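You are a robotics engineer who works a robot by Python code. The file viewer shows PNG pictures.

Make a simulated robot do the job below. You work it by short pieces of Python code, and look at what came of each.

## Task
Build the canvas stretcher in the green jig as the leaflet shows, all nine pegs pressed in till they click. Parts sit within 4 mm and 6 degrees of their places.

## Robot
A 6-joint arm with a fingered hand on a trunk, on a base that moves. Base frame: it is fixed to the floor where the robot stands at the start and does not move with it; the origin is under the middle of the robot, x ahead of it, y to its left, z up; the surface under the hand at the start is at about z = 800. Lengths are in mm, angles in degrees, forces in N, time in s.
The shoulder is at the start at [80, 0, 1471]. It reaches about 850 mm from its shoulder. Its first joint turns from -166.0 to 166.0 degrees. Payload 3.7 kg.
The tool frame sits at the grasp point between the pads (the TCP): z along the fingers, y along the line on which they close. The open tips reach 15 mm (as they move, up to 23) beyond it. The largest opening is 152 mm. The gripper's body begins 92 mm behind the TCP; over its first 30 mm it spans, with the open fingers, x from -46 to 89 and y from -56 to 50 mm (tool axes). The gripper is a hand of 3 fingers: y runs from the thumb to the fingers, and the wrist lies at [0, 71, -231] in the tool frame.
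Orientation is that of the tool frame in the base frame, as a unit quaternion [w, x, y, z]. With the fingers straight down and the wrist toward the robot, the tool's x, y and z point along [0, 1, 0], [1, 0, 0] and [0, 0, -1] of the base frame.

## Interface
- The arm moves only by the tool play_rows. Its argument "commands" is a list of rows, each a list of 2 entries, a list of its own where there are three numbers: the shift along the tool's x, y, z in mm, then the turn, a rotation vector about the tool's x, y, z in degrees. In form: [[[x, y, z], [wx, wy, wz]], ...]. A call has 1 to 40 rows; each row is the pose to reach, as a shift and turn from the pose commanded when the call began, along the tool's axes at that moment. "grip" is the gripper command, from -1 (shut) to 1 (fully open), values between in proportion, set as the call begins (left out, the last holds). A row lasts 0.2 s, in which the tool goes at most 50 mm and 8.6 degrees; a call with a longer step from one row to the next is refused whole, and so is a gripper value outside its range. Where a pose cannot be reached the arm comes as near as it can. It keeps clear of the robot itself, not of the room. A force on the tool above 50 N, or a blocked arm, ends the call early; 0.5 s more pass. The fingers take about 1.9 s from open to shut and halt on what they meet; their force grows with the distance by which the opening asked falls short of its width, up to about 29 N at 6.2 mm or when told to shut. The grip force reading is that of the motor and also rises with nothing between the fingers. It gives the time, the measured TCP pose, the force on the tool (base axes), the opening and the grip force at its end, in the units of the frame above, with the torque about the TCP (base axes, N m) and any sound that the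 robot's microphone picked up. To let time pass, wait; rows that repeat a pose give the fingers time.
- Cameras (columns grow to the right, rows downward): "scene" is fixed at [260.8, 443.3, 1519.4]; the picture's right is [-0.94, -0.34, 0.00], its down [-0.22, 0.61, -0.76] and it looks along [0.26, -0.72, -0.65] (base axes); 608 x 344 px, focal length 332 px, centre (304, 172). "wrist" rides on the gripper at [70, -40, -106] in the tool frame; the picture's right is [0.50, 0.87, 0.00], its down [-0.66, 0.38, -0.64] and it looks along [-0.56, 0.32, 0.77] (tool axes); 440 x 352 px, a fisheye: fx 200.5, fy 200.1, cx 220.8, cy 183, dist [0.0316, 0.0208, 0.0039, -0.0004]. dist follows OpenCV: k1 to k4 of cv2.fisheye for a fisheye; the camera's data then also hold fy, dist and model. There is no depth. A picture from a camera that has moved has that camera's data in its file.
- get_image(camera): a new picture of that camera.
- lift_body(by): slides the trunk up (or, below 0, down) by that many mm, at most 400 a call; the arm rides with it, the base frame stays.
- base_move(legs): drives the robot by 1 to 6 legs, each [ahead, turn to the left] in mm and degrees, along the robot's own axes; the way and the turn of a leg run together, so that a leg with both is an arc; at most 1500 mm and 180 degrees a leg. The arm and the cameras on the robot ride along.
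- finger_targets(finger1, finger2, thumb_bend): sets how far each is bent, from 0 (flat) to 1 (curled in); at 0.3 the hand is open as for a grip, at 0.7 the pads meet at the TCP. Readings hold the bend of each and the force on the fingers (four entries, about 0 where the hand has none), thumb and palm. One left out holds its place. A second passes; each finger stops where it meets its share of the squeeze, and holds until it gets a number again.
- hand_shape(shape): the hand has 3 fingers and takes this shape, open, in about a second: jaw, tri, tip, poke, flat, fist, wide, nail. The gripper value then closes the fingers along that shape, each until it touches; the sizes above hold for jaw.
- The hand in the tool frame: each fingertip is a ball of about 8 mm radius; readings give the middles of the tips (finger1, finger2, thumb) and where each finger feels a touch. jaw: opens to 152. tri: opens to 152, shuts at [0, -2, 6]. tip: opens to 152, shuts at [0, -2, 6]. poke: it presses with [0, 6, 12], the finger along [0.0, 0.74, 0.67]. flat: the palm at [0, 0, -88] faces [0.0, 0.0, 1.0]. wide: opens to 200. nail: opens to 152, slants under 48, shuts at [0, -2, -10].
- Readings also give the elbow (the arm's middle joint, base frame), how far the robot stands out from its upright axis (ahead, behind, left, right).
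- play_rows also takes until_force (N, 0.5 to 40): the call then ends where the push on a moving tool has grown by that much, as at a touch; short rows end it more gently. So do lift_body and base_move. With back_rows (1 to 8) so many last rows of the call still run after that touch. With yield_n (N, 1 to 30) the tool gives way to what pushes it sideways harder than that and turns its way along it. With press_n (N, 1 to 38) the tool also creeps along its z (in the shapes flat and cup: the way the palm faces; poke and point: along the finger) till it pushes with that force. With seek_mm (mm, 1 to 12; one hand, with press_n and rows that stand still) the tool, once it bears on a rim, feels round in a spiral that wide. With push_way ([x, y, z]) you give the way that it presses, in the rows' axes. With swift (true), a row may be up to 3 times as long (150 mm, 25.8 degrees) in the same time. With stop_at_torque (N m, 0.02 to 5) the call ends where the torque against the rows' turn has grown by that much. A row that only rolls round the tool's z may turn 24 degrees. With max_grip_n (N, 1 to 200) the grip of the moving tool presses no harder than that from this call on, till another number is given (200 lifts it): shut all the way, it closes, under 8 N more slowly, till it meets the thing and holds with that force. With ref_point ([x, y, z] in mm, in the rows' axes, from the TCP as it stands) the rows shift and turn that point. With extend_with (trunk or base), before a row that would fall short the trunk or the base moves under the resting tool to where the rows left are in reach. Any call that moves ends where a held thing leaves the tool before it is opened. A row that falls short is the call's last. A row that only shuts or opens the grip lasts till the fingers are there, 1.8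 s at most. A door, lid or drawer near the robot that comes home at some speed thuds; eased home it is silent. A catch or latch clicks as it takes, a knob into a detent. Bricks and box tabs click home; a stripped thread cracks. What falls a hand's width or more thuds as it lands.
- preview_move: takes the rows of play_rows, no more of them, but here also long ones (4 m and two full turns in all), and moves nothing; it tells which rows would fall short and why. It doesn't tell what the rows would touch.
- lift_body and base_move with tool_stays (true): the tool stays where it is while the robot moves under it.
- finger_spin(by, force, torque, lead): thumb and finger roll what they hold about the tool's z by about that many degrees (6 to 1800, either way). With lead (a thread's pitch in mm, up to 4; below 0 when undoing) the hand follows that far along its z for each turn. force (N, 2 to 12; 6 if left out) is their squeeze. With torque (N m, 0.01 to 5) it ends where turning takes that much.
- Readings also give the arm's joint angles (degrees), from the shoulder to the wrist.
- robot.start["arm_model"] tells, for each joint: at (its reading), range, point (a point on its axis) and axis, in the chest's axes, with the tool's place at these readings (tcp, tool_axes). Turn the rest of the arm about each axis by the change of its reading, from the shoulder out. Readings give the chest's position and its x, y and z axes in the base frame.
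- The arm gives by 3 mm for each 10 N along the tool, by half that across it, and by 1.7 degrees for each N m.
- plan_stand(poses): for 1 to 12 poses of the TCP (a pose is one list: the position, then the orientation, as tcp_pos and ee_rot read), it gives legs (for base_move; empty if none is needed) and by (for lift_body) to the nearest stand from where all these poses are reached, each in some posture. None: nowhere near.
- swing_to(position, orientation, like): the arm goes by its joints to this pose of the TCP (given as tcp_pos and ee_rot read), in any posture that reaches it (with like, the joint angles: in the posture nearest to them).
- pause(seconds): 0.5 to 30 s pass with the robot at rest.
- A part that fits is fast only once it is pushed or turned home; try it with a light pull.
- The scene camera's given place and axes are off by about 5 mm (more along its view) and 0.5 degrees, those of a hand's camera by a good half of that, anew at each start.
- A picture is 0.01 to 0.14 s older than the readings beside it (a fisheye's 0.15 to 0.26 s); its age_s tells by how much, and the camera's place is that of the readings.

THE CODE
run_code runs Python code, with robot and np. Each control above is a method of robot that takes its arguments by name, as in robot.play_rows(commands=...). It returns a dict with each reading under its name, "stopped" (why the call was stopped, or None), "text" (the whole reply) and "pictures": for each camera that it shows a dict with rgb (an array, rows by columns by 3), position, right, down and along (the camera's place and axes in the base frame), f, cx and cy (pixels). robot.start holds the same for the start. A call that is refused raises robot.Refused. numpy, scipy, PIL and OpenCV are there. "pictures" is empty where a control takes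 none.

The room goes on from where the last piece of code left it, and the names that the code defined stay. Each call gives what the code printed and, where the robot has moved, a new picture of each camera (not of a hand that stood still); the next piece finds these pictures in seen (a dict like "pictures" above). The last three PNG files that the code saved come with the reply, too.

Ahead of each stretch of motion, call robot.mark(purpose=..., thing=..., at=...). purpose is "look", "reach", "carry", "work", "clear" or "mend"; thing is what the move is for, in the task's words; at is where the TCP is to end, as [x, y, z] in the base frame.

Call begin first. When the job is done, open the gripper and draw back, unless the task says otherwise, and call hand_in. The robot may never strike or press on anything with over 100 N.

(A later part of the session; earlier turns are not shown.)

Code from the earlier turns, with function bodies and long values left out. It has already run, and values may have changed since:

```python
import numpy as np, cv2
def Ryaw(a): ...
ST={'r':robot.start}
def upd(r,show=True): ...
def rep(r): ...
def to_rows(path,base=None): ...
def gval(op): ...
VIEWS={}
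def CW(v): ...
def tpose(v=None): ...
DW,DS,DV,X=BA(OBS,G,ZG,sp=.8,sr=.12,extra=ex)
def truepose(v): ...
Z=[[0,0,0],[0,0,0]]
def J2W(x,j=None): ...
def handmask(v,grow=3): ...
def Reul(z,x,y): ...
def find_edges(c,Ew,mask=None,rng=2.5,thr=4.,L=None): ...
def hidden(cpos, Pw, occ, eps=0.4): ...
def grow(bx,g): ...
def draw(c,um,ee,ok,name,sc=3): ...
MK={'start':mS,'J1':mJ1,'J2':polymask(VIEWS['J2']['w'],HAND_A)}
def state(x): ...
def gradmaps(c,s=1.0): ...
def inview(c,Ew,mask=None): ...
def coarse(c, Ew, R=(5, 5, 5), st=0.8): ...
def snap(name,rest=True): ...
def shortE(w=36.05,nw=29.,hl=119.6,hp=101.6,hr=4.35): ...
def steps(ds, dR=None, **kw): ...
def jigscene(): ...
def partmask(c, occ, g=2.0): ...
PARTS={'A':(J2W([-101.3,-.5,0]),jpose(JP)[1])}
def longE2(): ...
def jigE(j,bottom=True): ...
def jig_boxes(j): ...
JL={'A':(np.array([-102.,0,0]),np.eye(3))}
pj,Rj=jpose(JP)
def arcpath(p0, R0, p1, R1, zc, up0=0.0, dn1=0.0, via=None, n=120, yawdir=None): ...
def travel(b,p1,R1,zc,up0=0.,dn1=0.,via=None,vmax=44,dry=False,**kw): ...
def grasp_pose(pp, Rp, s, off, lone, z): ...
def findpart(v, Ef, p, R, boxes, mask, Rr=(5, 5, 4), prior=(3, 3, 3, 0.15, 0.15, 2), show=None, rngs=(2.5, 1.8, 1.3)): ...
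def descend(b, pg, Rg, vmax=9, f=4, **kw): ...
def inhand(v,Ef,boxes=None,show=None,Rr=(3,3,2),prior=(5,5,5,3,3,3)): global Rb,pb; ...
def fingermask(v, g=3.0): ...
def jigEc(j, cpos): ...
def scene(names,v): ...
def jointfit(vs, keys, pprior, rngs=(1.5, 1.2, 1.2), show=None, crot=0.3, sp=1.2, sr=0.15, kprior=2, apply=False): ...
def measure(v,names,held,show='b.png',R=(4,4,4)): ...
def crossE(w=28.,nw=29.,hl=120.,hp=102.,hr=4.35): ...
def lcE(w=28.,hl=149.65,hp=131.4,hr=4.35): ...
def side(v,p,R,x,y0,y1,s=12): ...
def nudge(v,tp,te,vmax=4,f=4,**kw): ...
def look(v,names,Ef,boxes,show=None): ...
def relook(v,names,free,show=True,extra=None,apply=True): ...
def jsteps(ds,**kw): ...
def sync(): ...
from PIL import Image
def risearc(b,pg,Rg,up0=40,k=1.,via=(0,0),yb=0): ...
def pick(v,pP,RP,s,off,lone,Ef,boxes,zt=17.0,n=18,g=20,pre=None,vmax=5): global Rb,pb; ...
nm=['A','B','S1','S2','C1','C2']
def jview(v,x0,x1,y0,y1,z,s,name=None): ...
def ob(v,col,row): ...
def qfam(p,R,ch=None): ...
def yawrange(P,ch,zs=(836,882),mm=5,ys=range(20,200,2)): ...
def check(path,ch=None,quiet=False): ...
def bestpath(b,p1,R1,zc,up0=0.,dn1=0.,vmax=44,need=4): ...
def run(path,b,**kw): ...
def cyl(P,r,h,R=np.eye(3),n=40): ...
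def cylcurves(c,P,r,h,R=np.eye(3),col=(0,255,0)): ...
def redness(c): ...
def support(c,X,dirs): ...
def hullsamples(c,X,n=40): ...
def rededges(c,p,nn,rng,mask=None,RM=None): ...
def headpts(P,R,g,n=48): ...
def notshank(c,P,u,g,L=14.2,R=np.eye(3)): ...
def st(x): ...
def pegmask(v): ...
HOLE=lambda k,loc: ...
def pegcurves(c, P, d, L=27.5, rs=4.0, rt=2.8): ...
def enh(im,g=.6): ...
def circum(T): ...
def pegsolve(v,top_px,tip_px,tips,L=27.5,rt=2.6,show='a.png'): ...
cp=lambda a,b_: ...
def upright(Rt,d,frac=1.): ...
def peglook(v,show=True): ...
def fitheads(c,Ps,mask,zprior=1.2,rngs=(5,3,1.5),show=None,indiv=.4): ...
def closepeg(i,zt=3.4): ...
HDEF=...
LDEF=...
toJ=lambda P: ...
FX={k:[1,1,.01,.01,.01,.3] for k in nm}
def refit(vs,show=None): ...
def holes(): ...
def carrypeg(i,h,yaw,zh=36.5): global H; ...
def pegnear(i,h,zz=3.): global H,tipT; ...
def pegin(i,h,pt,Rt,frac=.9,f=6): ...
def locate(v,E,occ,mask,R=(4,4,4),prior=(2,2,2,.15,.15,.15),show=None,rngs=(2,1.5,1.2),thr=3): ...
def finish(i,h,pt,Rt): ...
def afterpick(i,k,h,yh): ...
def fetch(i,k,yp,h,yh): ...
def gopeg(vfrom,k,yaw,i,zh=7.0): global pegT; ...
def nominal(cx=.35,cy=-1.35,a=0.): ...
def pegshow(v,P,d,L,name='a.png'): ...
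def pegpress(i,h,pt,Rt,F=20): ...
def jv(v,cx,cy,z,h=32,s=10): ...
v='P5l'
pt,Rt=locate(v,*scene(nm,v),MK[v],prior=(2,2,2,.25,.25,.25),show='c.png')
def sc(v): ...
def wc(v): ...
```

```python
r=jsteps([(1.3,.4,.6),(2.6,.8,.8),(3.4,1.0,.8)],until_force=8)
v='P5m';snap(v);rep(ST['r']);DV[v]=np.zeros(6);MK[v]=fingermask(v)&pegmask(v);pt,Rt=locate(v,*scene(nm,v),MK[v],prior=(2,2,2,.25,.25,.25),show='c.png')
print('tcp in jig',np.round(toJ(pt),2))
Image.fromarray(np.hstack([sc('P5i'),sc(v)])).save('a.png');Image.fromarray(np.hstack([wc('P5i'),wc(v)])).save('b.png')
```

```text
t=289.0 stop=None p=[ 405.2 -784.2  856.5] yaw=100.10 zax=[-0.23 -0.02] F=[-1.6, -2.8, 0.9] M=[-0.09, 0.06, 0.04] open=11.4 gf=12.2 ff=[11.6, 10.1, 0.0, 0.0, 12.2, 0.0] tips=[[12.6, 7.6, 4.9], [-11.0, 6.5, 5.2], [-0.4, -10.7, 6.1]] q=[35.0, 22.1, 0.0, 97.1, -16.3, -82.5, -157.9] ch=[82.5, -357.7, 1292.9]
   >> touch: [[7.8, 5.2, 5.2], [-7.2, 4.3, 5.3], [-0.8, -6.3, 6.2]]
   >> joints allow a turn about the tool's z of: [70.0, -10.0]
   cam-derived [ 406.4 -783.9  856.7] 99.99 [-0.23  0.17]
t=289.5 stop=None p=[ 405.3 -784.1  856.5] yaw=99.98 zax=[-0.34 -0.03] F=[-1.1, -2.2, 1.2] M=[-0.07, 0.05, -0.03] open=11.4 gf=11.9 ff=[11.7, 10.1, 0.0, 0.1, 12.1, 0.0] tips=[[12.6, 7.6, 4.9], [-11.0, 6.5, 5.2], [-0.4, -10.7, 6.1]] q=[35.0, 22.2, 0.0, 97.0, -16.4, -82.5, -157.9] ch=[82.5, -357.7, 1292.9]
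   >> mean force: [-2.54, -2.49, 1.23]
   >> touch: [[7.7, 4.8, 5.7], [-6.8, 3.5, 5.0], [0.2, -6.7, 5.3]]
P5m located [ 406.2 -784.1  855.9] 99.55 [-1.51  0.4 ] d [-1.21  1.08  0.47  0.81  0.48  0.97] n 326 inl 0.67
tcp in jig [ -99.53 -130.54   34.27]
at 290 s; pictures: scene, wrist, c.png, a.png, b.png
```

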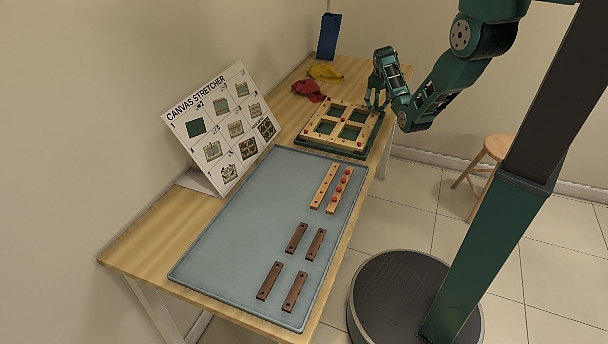

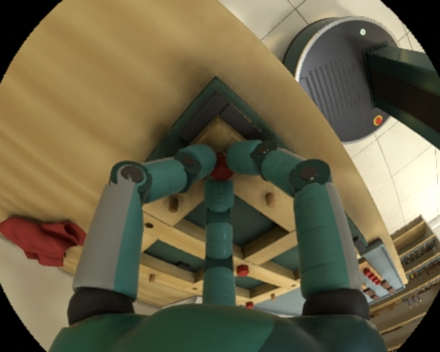

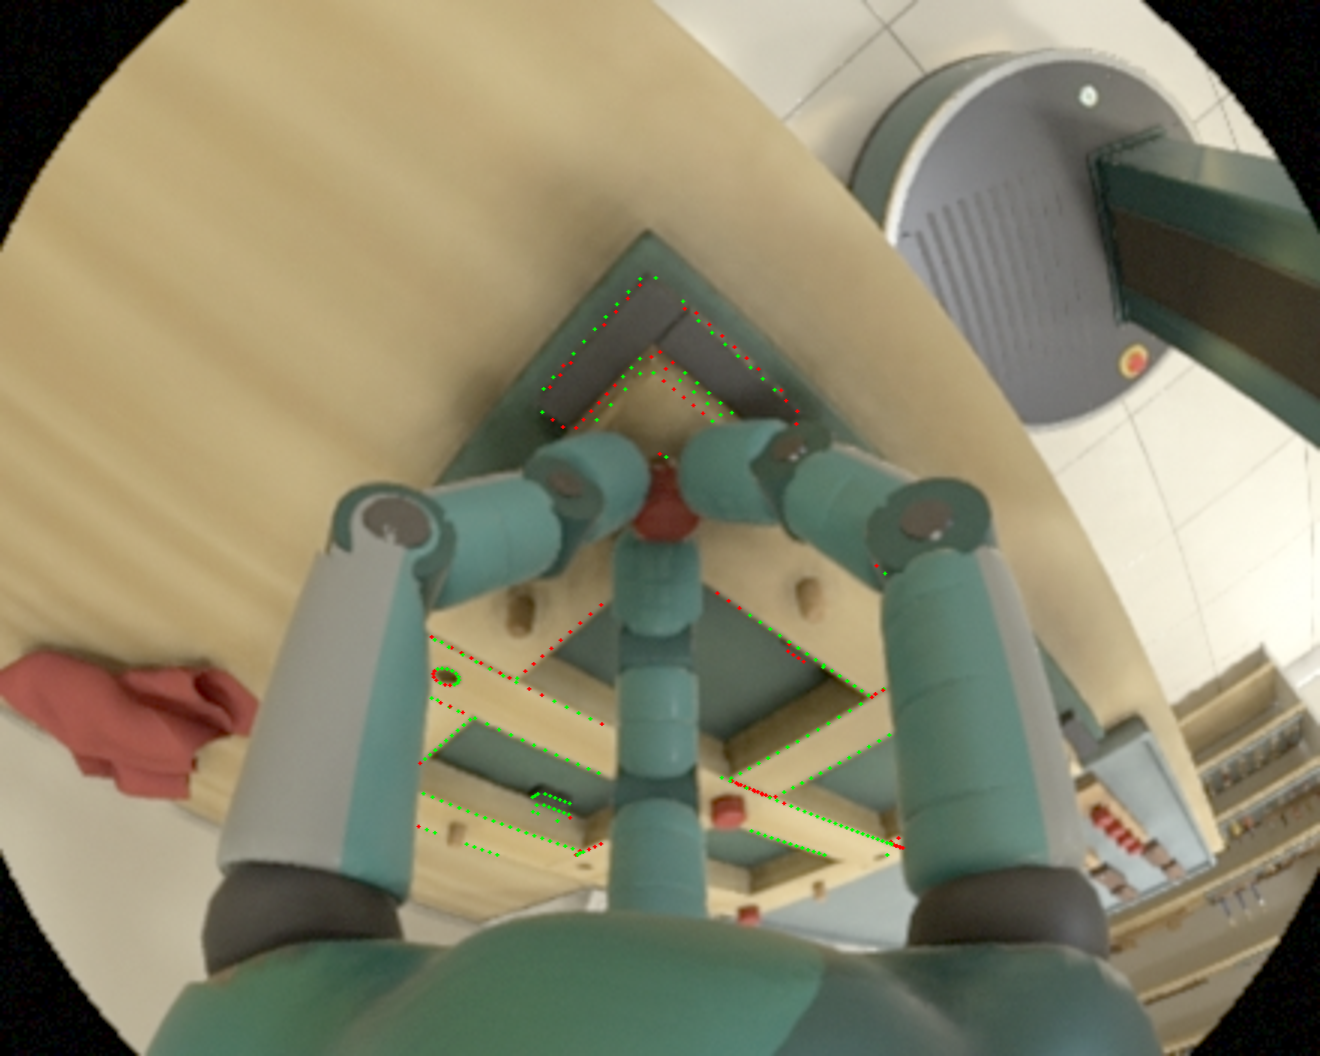

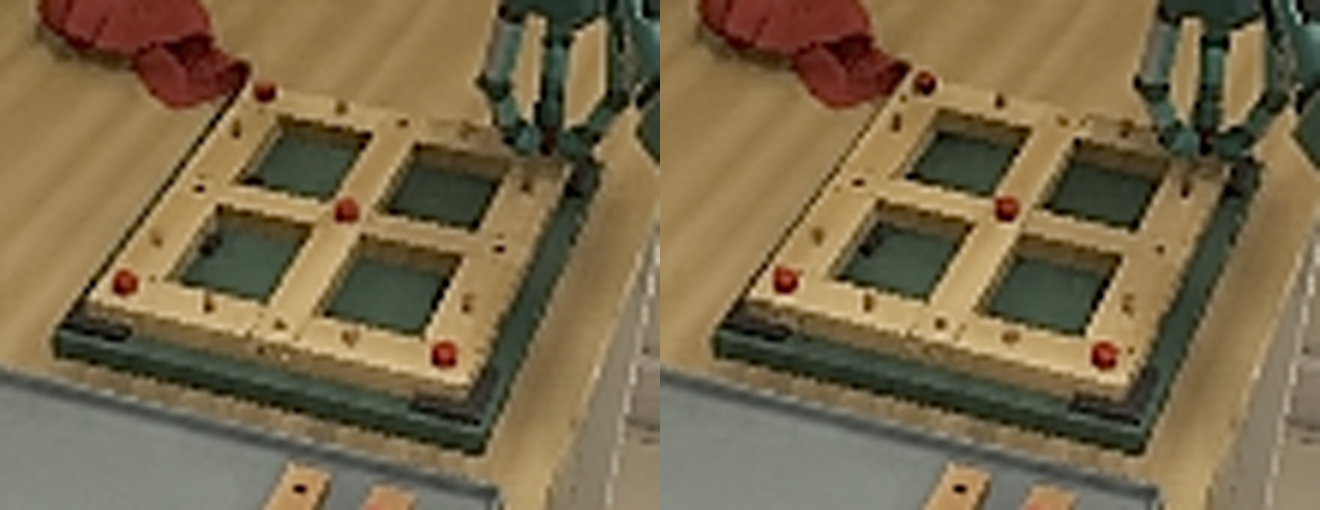

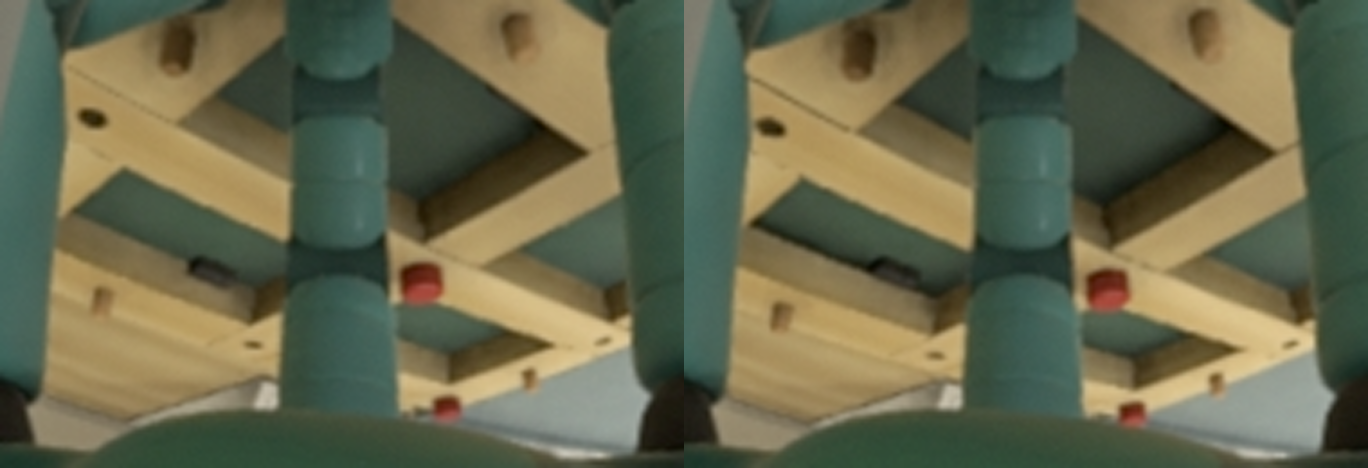

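```python
b=tpose('P5m');p1=J2W([102.3,-133,52]);R1=Ryaw(112)
path=bestpath(b,p1,R1,882,up0=18)
robot.mark(purpose='mend',thing='frame corner resting on the jig stop',at=[float(x) for x in J2W([102.3,-130,41])])
r=upd(robot.play_rows(commands=[Z]+to_rows(path,b),grip=gval(31)))
v='M1';snap(v);rep(ST['r']);DV[v]=np.zeros(6);MK[v]=fingermask(v)&pegmask(v)
pt,Rt=locate(v,*scene([],v),MK[v]&partmask(CW(v),[(J2W([0,0,0]),Rj,[([-122,-152,5],[122,152,25])])],2.),prior=(2,2,2,.25,.25,.25),show='c.png')
print('tcp in jig',np.round(toJ(pt),2))
Image.fromarray(np.hstack([jv(v,108,-138,24),jv(v,108,-138,6)])).save('b.png')
Image.fromarray(cv2.resize(enh(VIEWS[v]['w']['rgb'][40:200,150:400]),None,fx=5,fy=5,interpolation=cv2.INTER_CUBIC)).save('a.png')
```

```text
rows 8 margin 13.6 reach 578.1 bulge 0
t=293.5 stop=None p=[ 609.8 -796.4  872.4] yaw=112.37 zax=[-0.04  0.22] F=[0.5, 0.3, -0.1] M=[-0.02, -0.01, 0.02] open=32.7 gf=0.1 ff=[0.0, 0.0, 0.1, 0.0, 0.0, 0.0] tips=[[21.1, 12.0, 5.4], [-19.6, 11.5, 6.6], [-1.0, -23.5, 6.9]] q=[19.8, 49.9, 0.0, 48.4, -19.8, -63.5, -148.4] ch=[84.1, -356.6, 1293.0]
   >> joints allow a turn about the tool's z of: [30.0, -20.0]
t=294.0 stop=None p=[ 609.6 -796.4  872.3] yaw=112.37 zax=[0.07 0.25] F=[-0.3, -0.8, -0.1] M=[0.0, 0.02, 0.01] open=32.7 gf=0.0 ff=[0.0, 0.0, 0.0, 0.0, 0.0, 0.0] tips=[[21.1, 12.0, 5.4], [-19.6, 11.5, 6.6], [-1.0, -23.5, 6.9]] q=[19.8, 49.8, 0.0, 48.7, -19.8, -63.5, -148.4] ch=[84.1, -356.6, 1293.0]
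   >> mean force: [0.34, 0.13, -0.14]
M1 located [ 610.2 -794.6  871.7] 112.24 [0.02 0.15] d [ 0.72 -0.18  1.83  0.07 -0.08  0.09] n 20 inl 0.65
tcp in jig [ 104.78 -132.17   50.06]
at 294 s; pictures: scene, wrist, c.png, b.png, a.png
```

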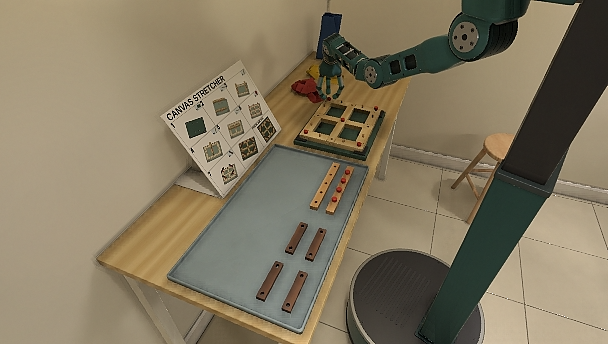

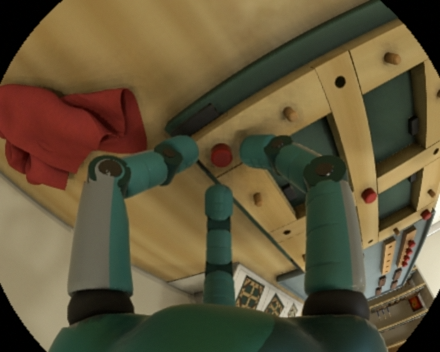

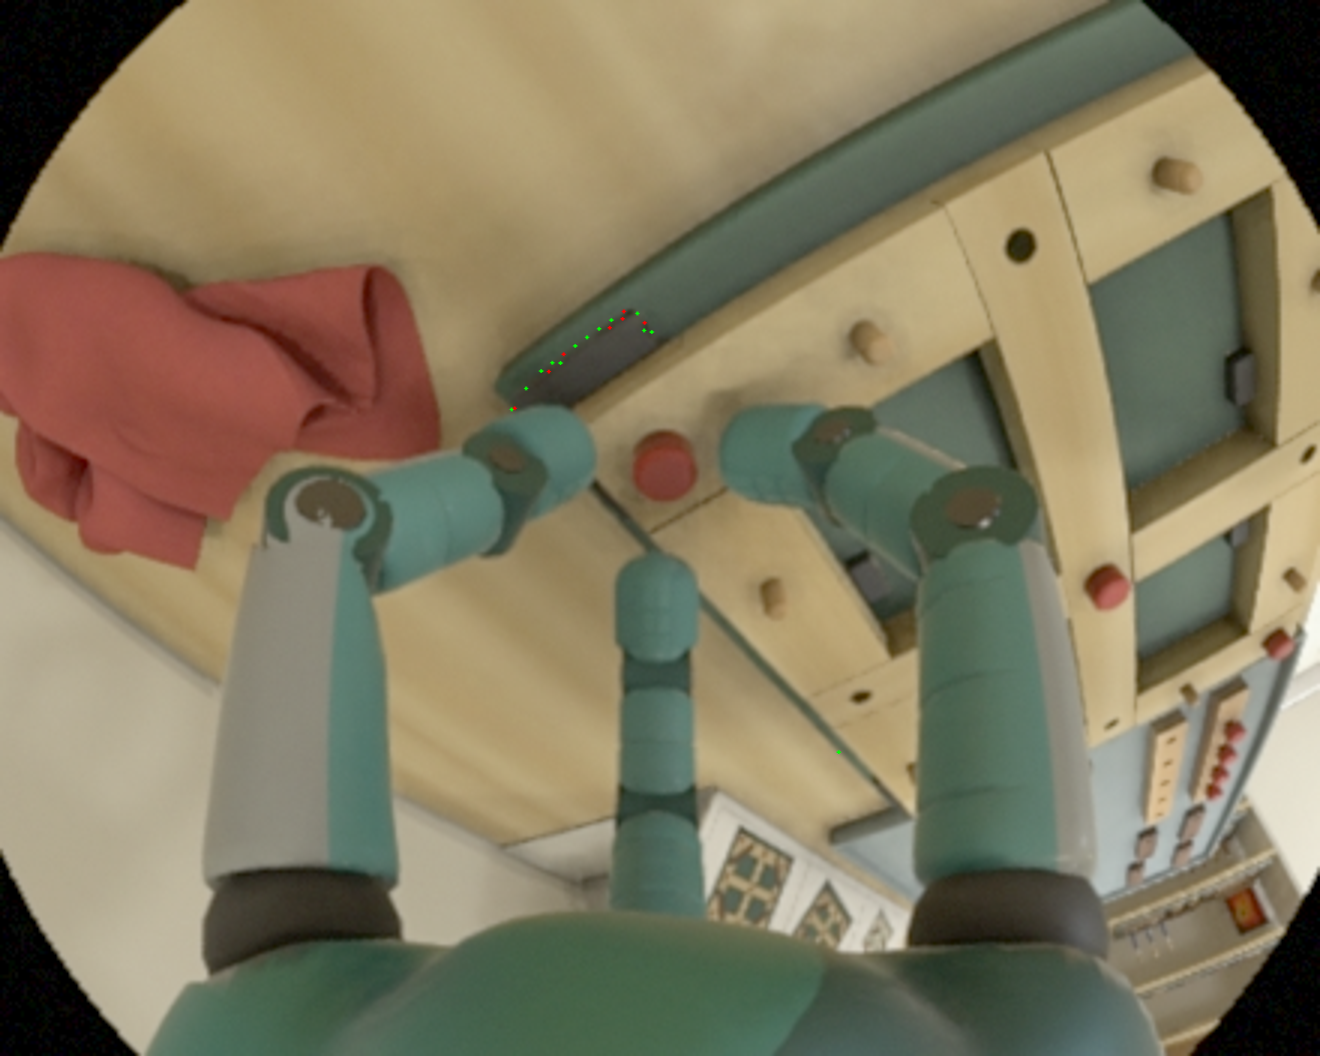

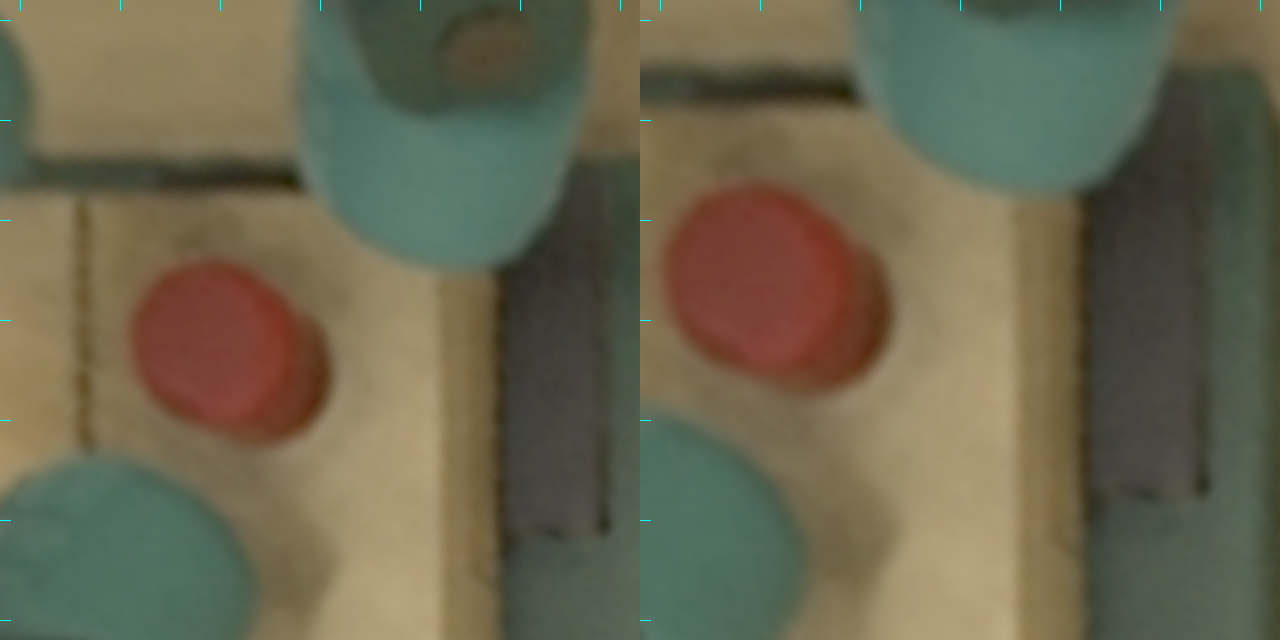

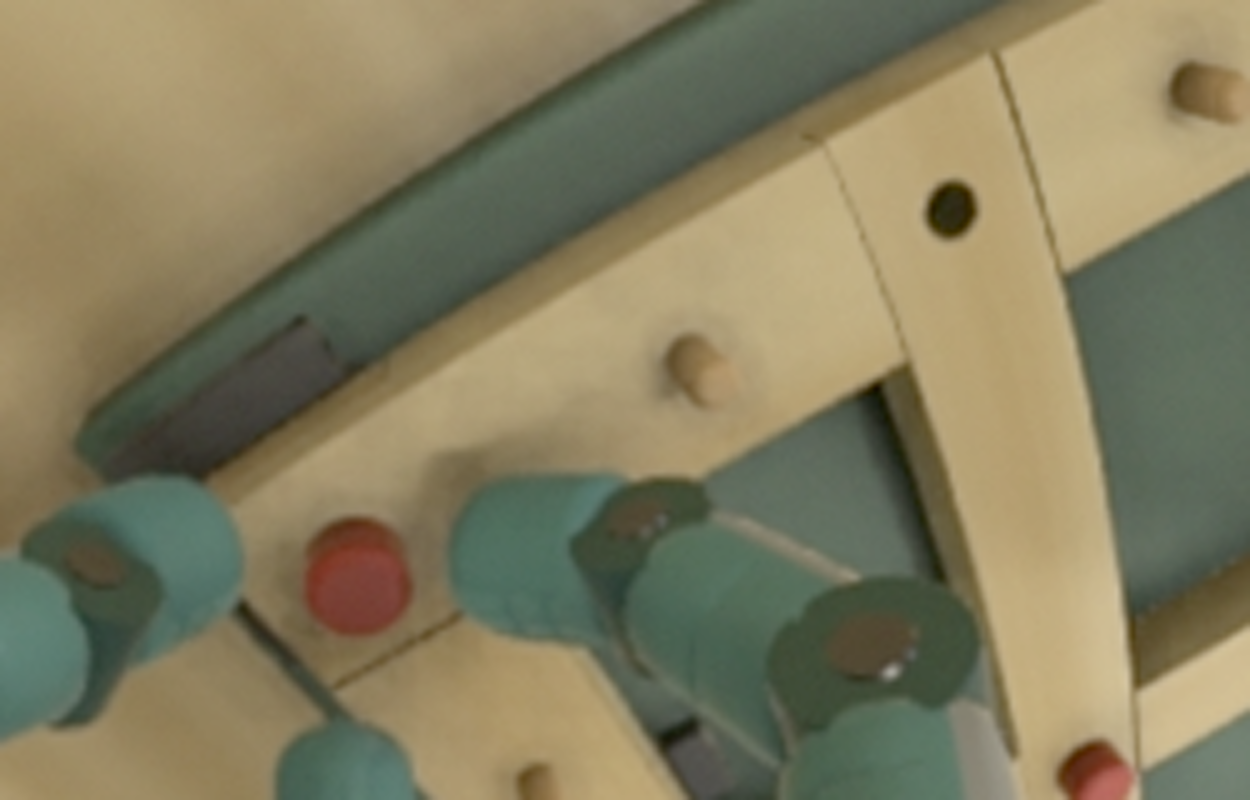

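```python
nominal(0.3,-0.5);JL0={k:JL[k] for k in nm}
def tilt(ay,ax=0.):
    Rm=Reul(0,ax,ay);piv=np.array([-120.,150,0])
    for k in nm: JL[k]=(piv+Rm@(JL0[k][0]-piv),Rm@JL0[k][1])
    sync()
tilt(-1.1,-.3)
pt,Rt=locate('M1',*scene(nm,'M1'),MK['M1'],prior=(2,2,2,.25,.25,.25))
FT={k:[1.5,1.5,3,1.2,1.2,.4] for k in nm}
j,PP,d=jointfit({'M1':nm},[],FT,show='M1',rngs=(3,2,1.5,1.2),sp=1.5,sr=.12,apply=True)
for k,L in(('B',149.65),('A',149.65)):
    p,R=JL[k];print(k,[np.round(p+R@np.array([x,y,0]),1).tolist() for x in(-18,18) for y in(-L,-40,L)])
p,R=JL['S1'];print('S1',[np.round(p+R@np.array([x,y,0]),1).tolist() for x in(-18,18) for y in(-83,83,119.6)])
print('tcp',np.round(toJ(truepose('M1')[0]),2))
```

```text
M1 located [ 608.2 -795.8  874.7] 112.15 [0.22 0.18] d [ 1.91 -0.22 -1.88 -0.08 -0.24  0.07] n 638 inl 0.64
cost 132.5 {} common rot [-0.19 -0.22 -0.03]
  M1 [ 1.87 -0.66 -0.78 -0.21 -0.25 -0.04]
  A [-100.7     1.46   -0.67] [ 0.3  -0.16 -1.86]
  B [101.47  -0.95   6.35] [ 0.2  -0.47 -0.73]
  S1 [   0.83 -130.76    1.4 ] [-90.6    2.55   0.36]
  S2 [  0.26 124.6    3.83] [-88.14  -0.23   0.68]
  C1 [-0.22 -0.55  2.41] [-90.49   1.65  -0.07]
  C2 [-0.2   0.01  1.2 ] [ 0.08 -0.23 -0.4 ]
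B [[84.0, -150.7, 7.3], [83.6, -41.0, 6.4], [83.0, 148.6, 4.9], [120.0, -150.5, 7.8], [119.6, -40.9, 6.9], [119.0, 148.8, 5.4]]
A [[-117.9, -148.3, -0.8], [-118.5, -38.6, -1.1], [-119.5, 151.0, -1.7], [-81.9, -148.1, 0.3], [-82.5, -38.4, 0.0], [-83.5, 151.2, -0.5]]
S1 [[-81.9, -111.9, -2.2], [83.9, -113.6, 5.2], [120.5, -114.0, 6.8], [-82.3, -147.9, -2.4], [83.6, -149.6, 5.0], [120.1, -150.0, 6.6]]
tcp [ 103.28 -133.     52.14]
at 294 s; pictures: a.png
```

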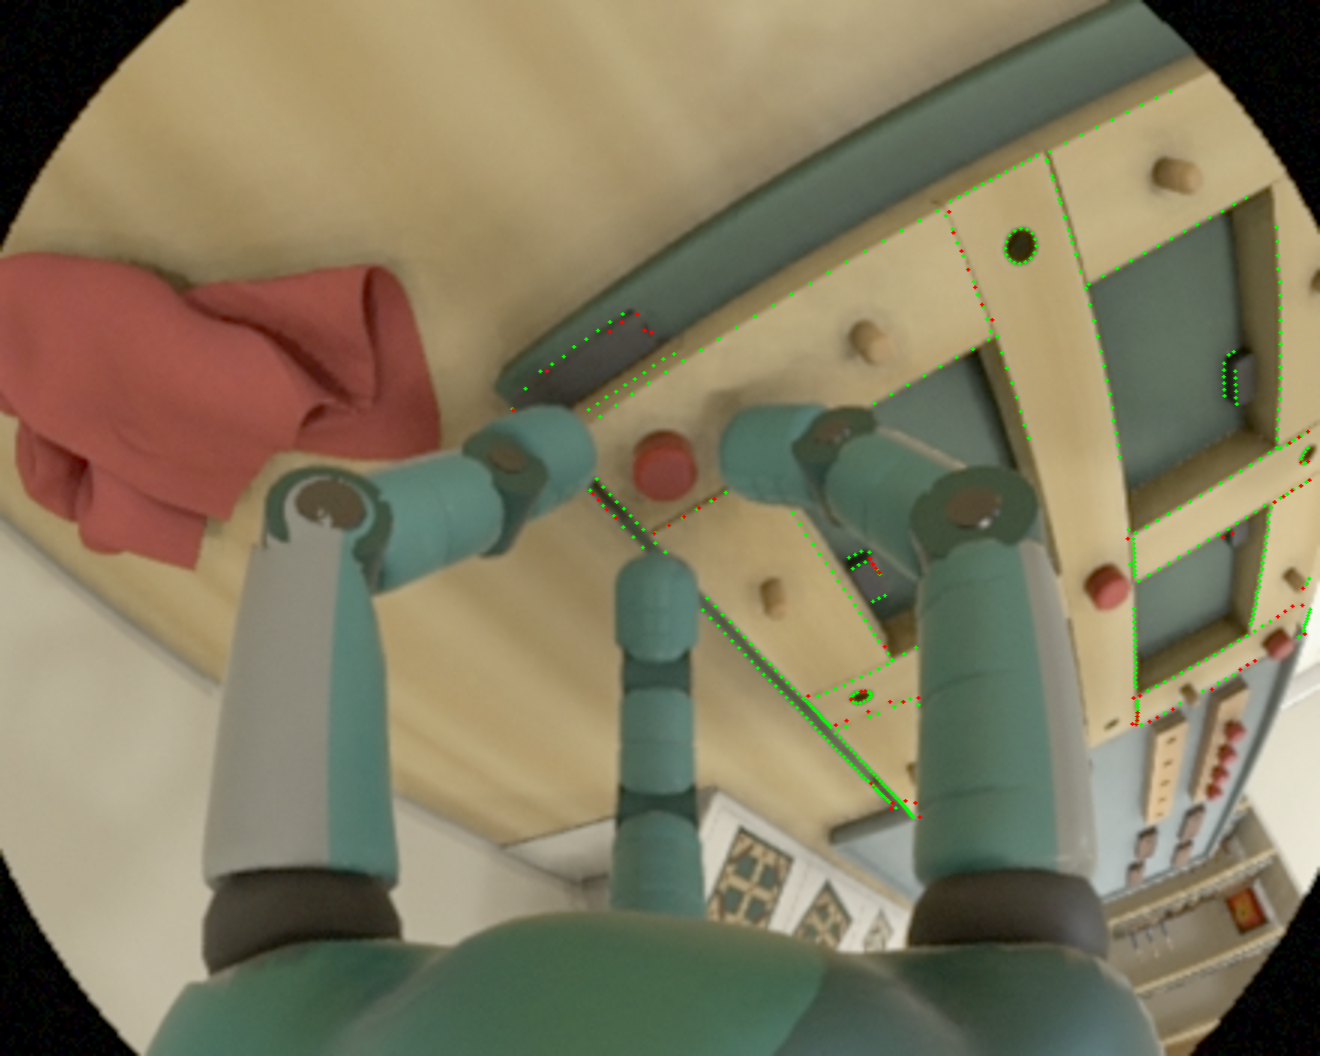

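```python
import inspect
from PIL import Image
v='M1'
print(rep(ST['r']))
Image.fromarray(cv2.resize(enh(VIEWS[v]['w']['rgb']),None,fx=2.5,fy=2.5,interpolation=cv2.INTER_CUBIC)).save('a.png')
Image.fromarray(np.vstack([sc('P5i'),sc(v)])).save('b.png')
print(list(VIEWS.keys())[-20:])
```

```text
t=294.0 stop=None p=[ 609.6 -796.4  872.3] yaw=112.37 zax=[0.07 0.25] F=[-0.3, -0.8, -0.1] M=[0.0, 0.02, 0.01] open=32.7 gf=0.0 ff=[0.0, 0.0, 0.0, 0.0, 0.0, 0.0] tips=[[21.1, 12.0, 5.4], [-19.6, 11.5, 6.6], [-1.0, -23.5, 6.9]] q=[19.8, 49.8, 0.0, 48.7, -19.8, -63.5, -148.4] ch=[84.1, -356.6, 1293.0]
   >> mean force: [0.34, 0.13, -0.14]
None
['P4a', 'P4b', 'P4c', 'P4d', 'P4e', 'P4f', 'P5a', 'P5b', 'P5c', 'P5d', 'P5e', 'P5f', 'P5g', 'P5h', 'P5i', 'P5jd', 'P5k', 'P5l', 'P5m', 'M1']
at 294 s; pictures: a.png, b.png
```

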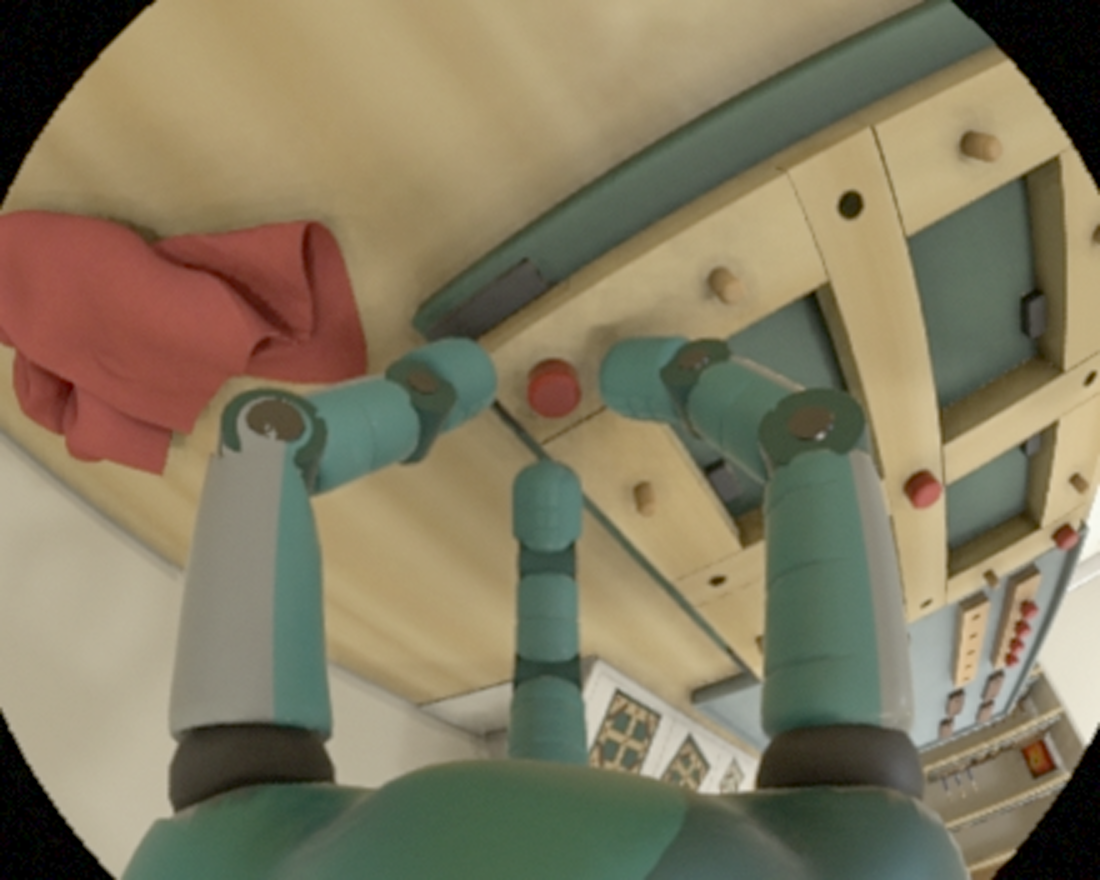

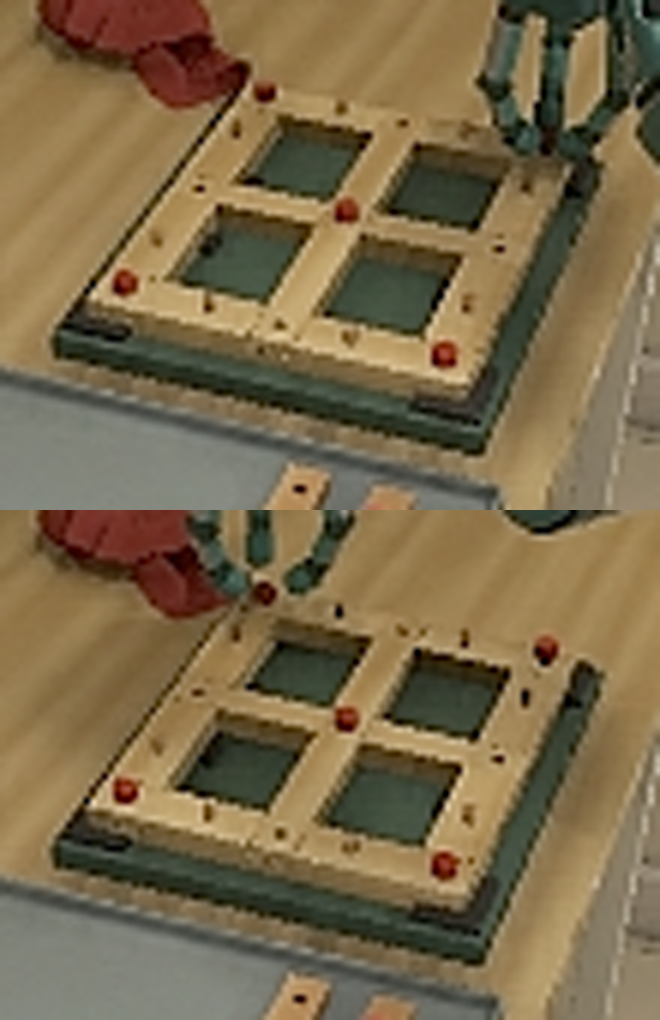

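```python
v='M1';c=CW(v);m=handmask(v,1)
pB,RB=PARTS['B'];P0=pB+RB@np.array([0,-131.5,28.])
print(toJ(P0))
Q=fitheads(c,[P0],m,show='a.png');pt,Rt=tpose(v);print('peg top in tool',np.round(Rt.T@(Q[0]-pt),2), 'delta jig',np.round(Rj.T@(Q[0]-pt),2))
pt2,Rt2=truepose(v);print(toJ(pt2),toJ(pt),Rj.T@(P0-pt2))
Image.fromarray(cv2.resize(enh(VIEWS[v]['w']['rgb'][80:220,150:330],.8),None,fx=6,fy=6,interpolation=cv2.INTER_CUBIC)).save('b.png')
```

```text
[ 101.56878883 -132.22150036   35.41850682]
shift [ 1.49  2.01 -4.86] each [0. 0.] n [40] rms 0.73
peg top in tool [ 0.29  3.46 21.11] delta jig [ -1.7   3.1 -21.1]
[ 103.27615152 -133.00280696   52.14055513] [ 104.68224815 -133.23894636   51.66493143] [ -1.70736269   0.7813066  -16.7220483 ]
at 294 s; pictures: a.png, b.png
```

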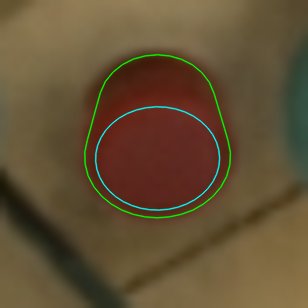

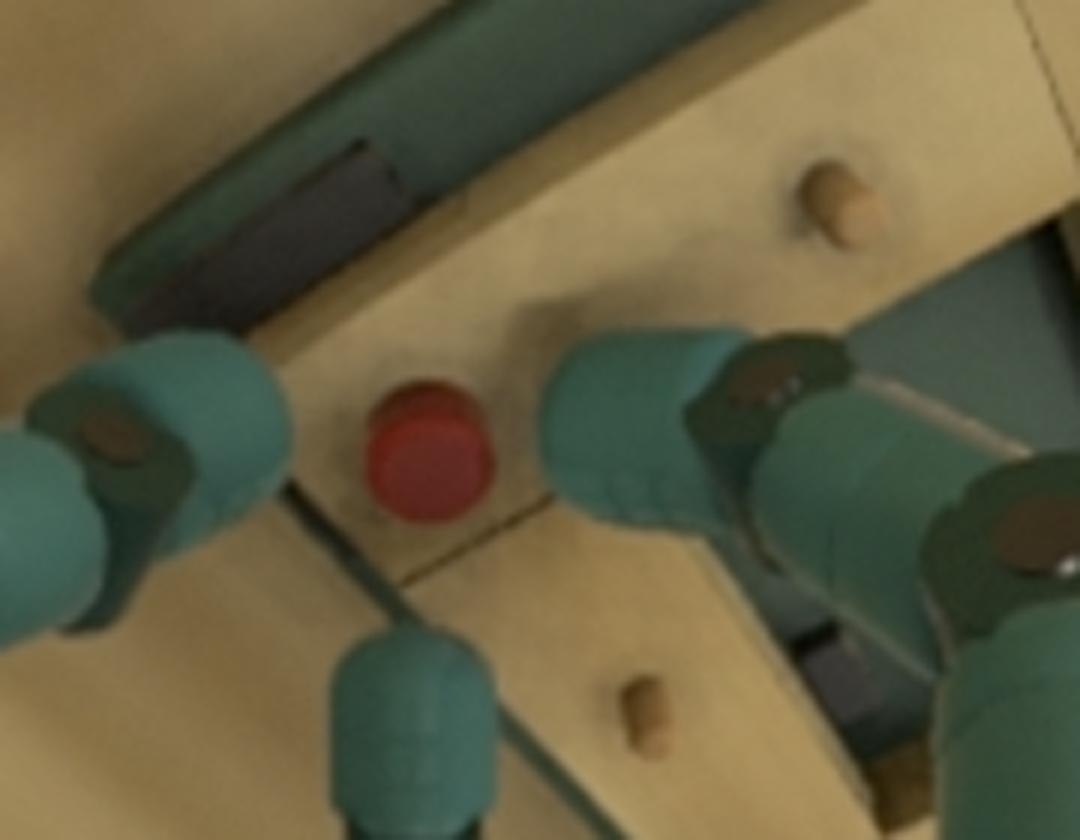

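```python
robot.mark(purpose='mend',thing='canvas stretcher frame, back into the green jig',at=[float(x) for x in J2W([103,-128,42])])
r=jsteps([[-.6,.4,-4],[-1.1,.8,-7.5],[-1.1,.8,-10],[-1.1,.8,-10]],grip=gval(21),until_force=4)
v='M2';snap(v);rep(ST['r']);DV[v]=np.zeros(6);MK[v]=fingermask(v)&pegmask(v);pt,Rt=locate(v,*scene(nm,v),MK[v],prior=(2,2,2,.25,.25,.25));print(toJ(pt))
Image.fromarray(cv2.resize(enh(VIEWS[v]['w']['rgb'][80:220,150:330],.8),None,fx=6,fy=6,interpolation=cv2.INTER_CUBIC)).save('b.png')
```

```text
t=295.3 stop=None p=[ 609.5 -795.7  863.3] yaw=112.37 zax=[0.07 0.25] F=[-0.1, -0.2, 0.0] M=[0.06, -0.03, 0.0] open=20.6 gf=0.1 ff=[0.2, 0.0, 0.0, 0.0, 0.0, 0.1] tips=[[15.5, 8.6, 6.3], [-14.9, 8.7, 6.4], [0.2, -17.3, 5.6]] q=[19.8, 49.5, 0.0, 47.4, -20.0, -62.0, -147.8] ch=[84.0, -356.5, 1293.0]
   >> joints allow a turn about the tool's z of: [30.0, -20.0]
   cam-derived [ 609.  -793.9  863.6] 112.37 [0.08 0.19]
t=295.8 stop=None p=[ 609.5 -795.8  863.3] yaw=112.37 zax=[0.07 0.25] F=[-0.1, 0.3, 0.8] M=[-0.01, 0.0, -0.02] open=20.8 gf=0.1 ff=[0.1, 0.1, 0.0, 0.0, 0.1, 0.1] tips=[[15.8, 8.9, 5.6], [-15.5, 9.9, 5.6], [0.2, -18.5, 6.2]] q=[19.8, 49.5, 0.0, 47.4, -20.0, -62.0, -147.8] ch=[84.0, -356.6, 1293.0]
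   >> mean force: [-0.25, 0.03, -0.26]
M2 located [ 608.1 -794.8  864.9] 112.22 [0.35 0.26] d [ 0.73 -0.58 -1.89 -0.23 -0.23  0.01] n 578 inl 0.81
[ 102.65504189 -132.51141332   43.24817806]
at 296 s; pictures: scene, wrist, b.png
```

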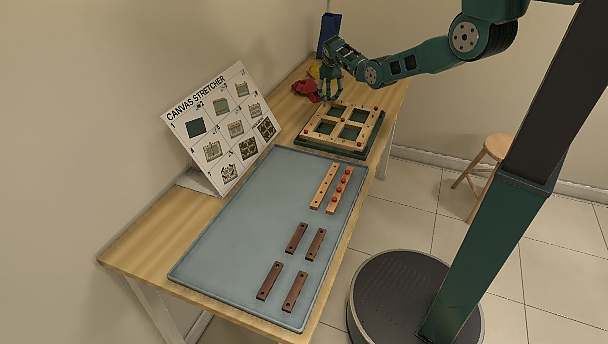

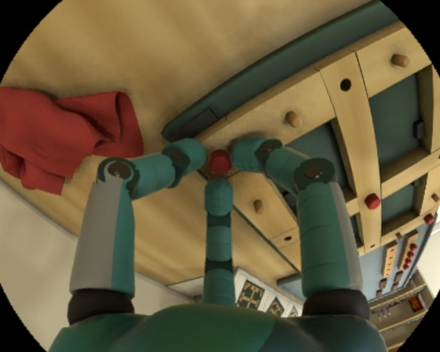

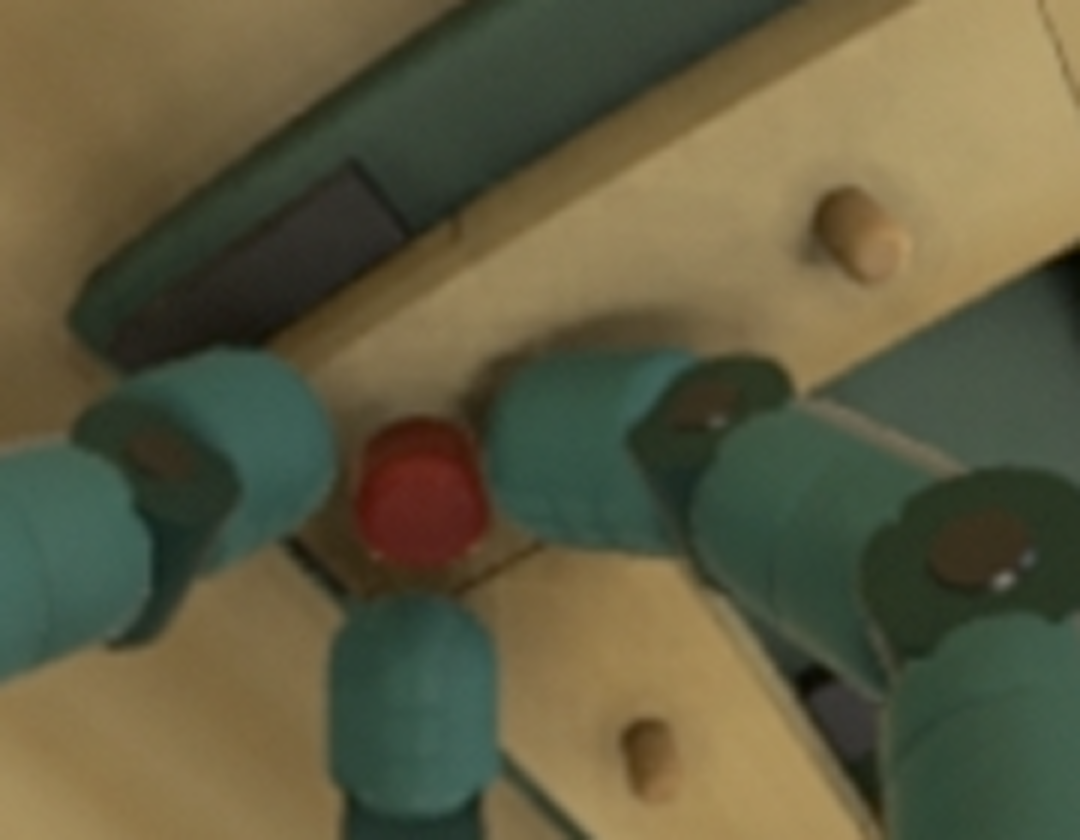

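```python
r=jsteps([[0,1.5,-1.5],[.2,3,-1.8],[.4,4.5,-1.8],[.6,6,-1.8],[.8,7.5,-1.8]],until_force=5)
v='M3';snap(v);rep(ST['r']);DV[v]=np.zeros(6);MK[v]=fingermask(v)&pegmask(v)
Image.fromarray(np.vstack([sc('P5i'),sc(v)])).save('a.png')
Image.fromarray(cv2.resize(enh(VIEWS[v]['w']['rgb'][80:220,150:330],.8),None,fx=6,fy=6,interpolation=cv2.INTER_CUBIC)).save('b.png')
```

```text
t=297.3 stop=None p=[ 610.3 -787.1  860.5] yaw=112.26 zax=[-0.04  0.22] F=[0.5, -0.3, 0.4] M=[0.03, -0.02, 0.02] open=22.1 gf=0.1 ff=[0.0, 0.0, 0.0, 0.1, 0.0, 0.0] tips=[[15.8, 8.9, 5.6], [-15.5, 9.9, 5.6], [0.0, -17.5, 5.9]] q=[19.0, 48.1, 0.0, 49.7, -20.3, -63.3, -147.3] ch=[84.1, -356.6, 1293.0]
   >> joints allow a turn about the tool's z of: [30.0, -20.0]
   cam-derived [ 610.5 -786.4  861.9] 112.28 [0.07 0.28]
t=297.8 stop=None p=[ 610.4 -787.3  860.6] yaw=112.48 zax=[-0.16  0.2 ] F=[0.4, -0.3, -0.7] M=[-0.03, -0.02, -0.02] open=21.2 gf=0.0 ff=[0.0, 0.0, 0.0, 0.0, 0.0, 0.1] tips=[[15.8, 8.9, 5.6], [-15.5, 9.9, 5.6], [0.0, -18.9, 6.5]] q=[19.0, 48.2, 0.0, 49.7, -20.3, -63.2, -147.4] ch=[84.1, -356.6, 1293.0]
   >> mean force: [0.48, 0.06, -0.16]
at 298 s; pictures: scene, wrist, a.png, b.png
```

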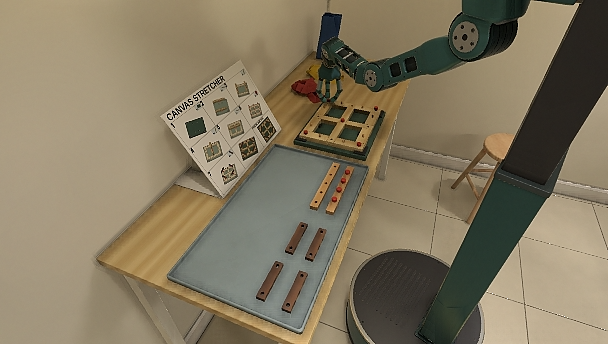

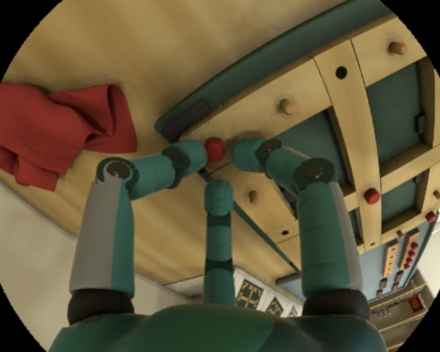

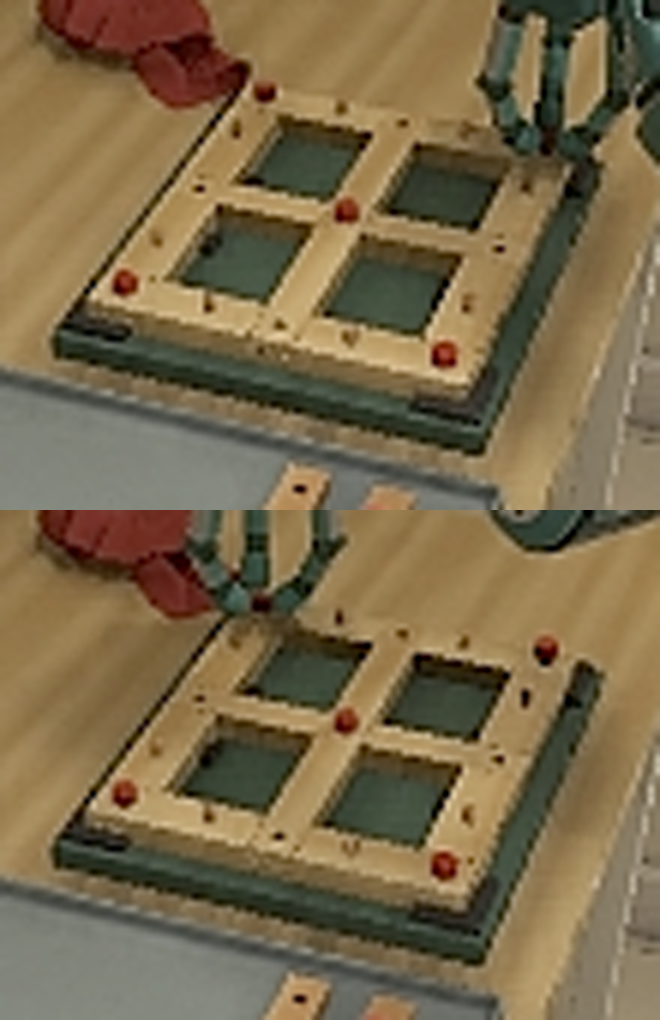

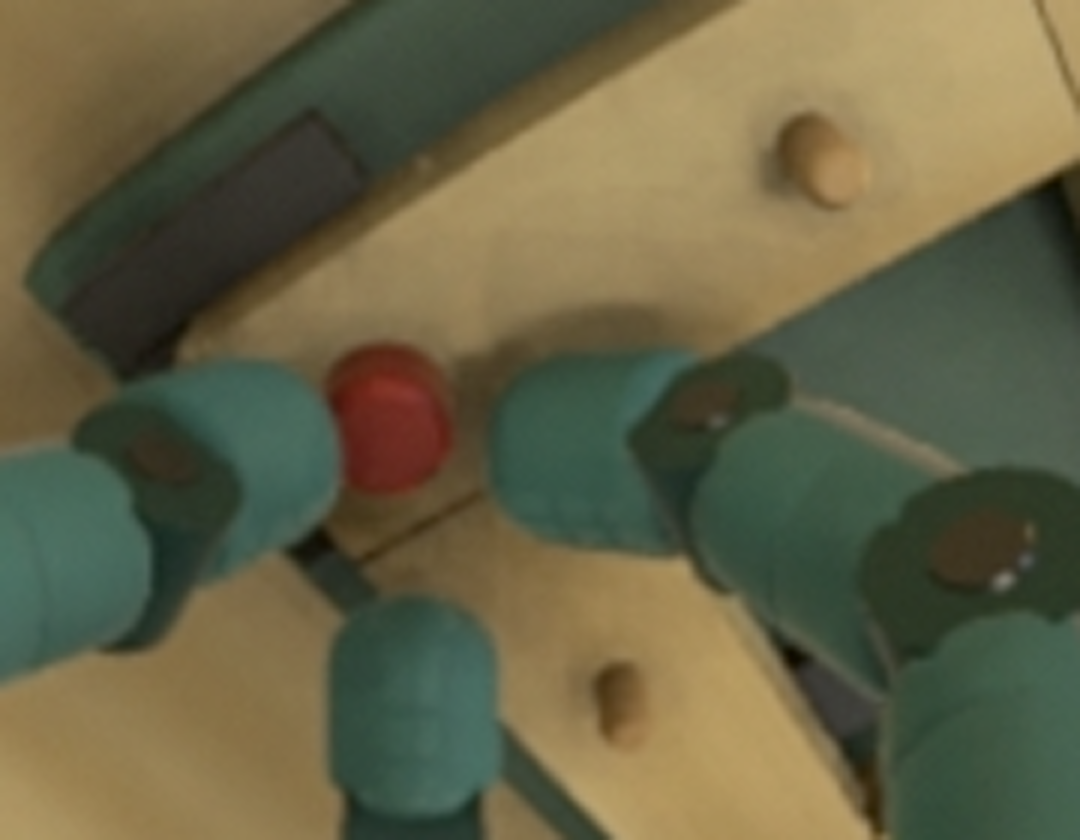

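```python
nominal(.2,-.5)
v='M3';pt,Rt=locate(v,*scene(nm,v),MK[v],prior=(2,2,2,.25,.25,.25),show='a.png');print(toJ(pt))
print(FX); print(HDEF,LDEF)
```

```text
M3 located [ 609.  -786.6  863.8] 112.25 [0.26 0.08] d [ 1.84  0.6  -1.93  0.05 -0.24 -0.14] n 602 inl 0.65
[ 103.25338549 -124.2226436    42.15922996]
{'A': [0.7, 0.1, 0.01, 0.01, 0.01, 0.15], 'B': [0.7, 0.1, 0.01, 0.01, 0.01, 0.15], 'S1': [1, 1, 0.01, 0.01, 0.01, 0.3], 'S2': [1, 1, 0.01, 0.01, 0.01, 0.3], 'C1': [1, 1, 0.01, 0.01, 0.01, 0.3], 'C2': [1, 1, 0.01, 0.01, 0.01, 0.3]}
{(0, 0): ('C2', [0, 0, 18]), (0, 1): ('C2', [0, 131.4, 18]), (0, -1): ('C2', [0, -131.4, 18]), (1, 0): ('C1', [0, 102, 18]), (-1, 0): ('C1', [0, -102, 18]), (1, 1): ('S2', [0, 101.8, 18]), (-1, 1): ('S2', [0, -101.8, 18]), (1, -1): ('S1', [0, 101.8, 18]), (-1, -1): ('S1', [0, -101.8, 18])} {(0, 0): ('C1', [0, 0, 9]), (0, 1): ('S2', [0, 0, 9]), (0, -1): ('S1', [0, 0, 9]), (1, 0): ('B', [0, 0, 9]), (-1, 0): ('A', [0, 0, 9]), (1, 1): ('B', [0, 131.4, 9]), (-1, 1): ('A', [0, 131.4, 9]), (1, -1): ('B', [0, -131.4, 9]), (-1, -1): ('A', [0, -131.4, 9])}
at 298 s; pictures: a.png
```

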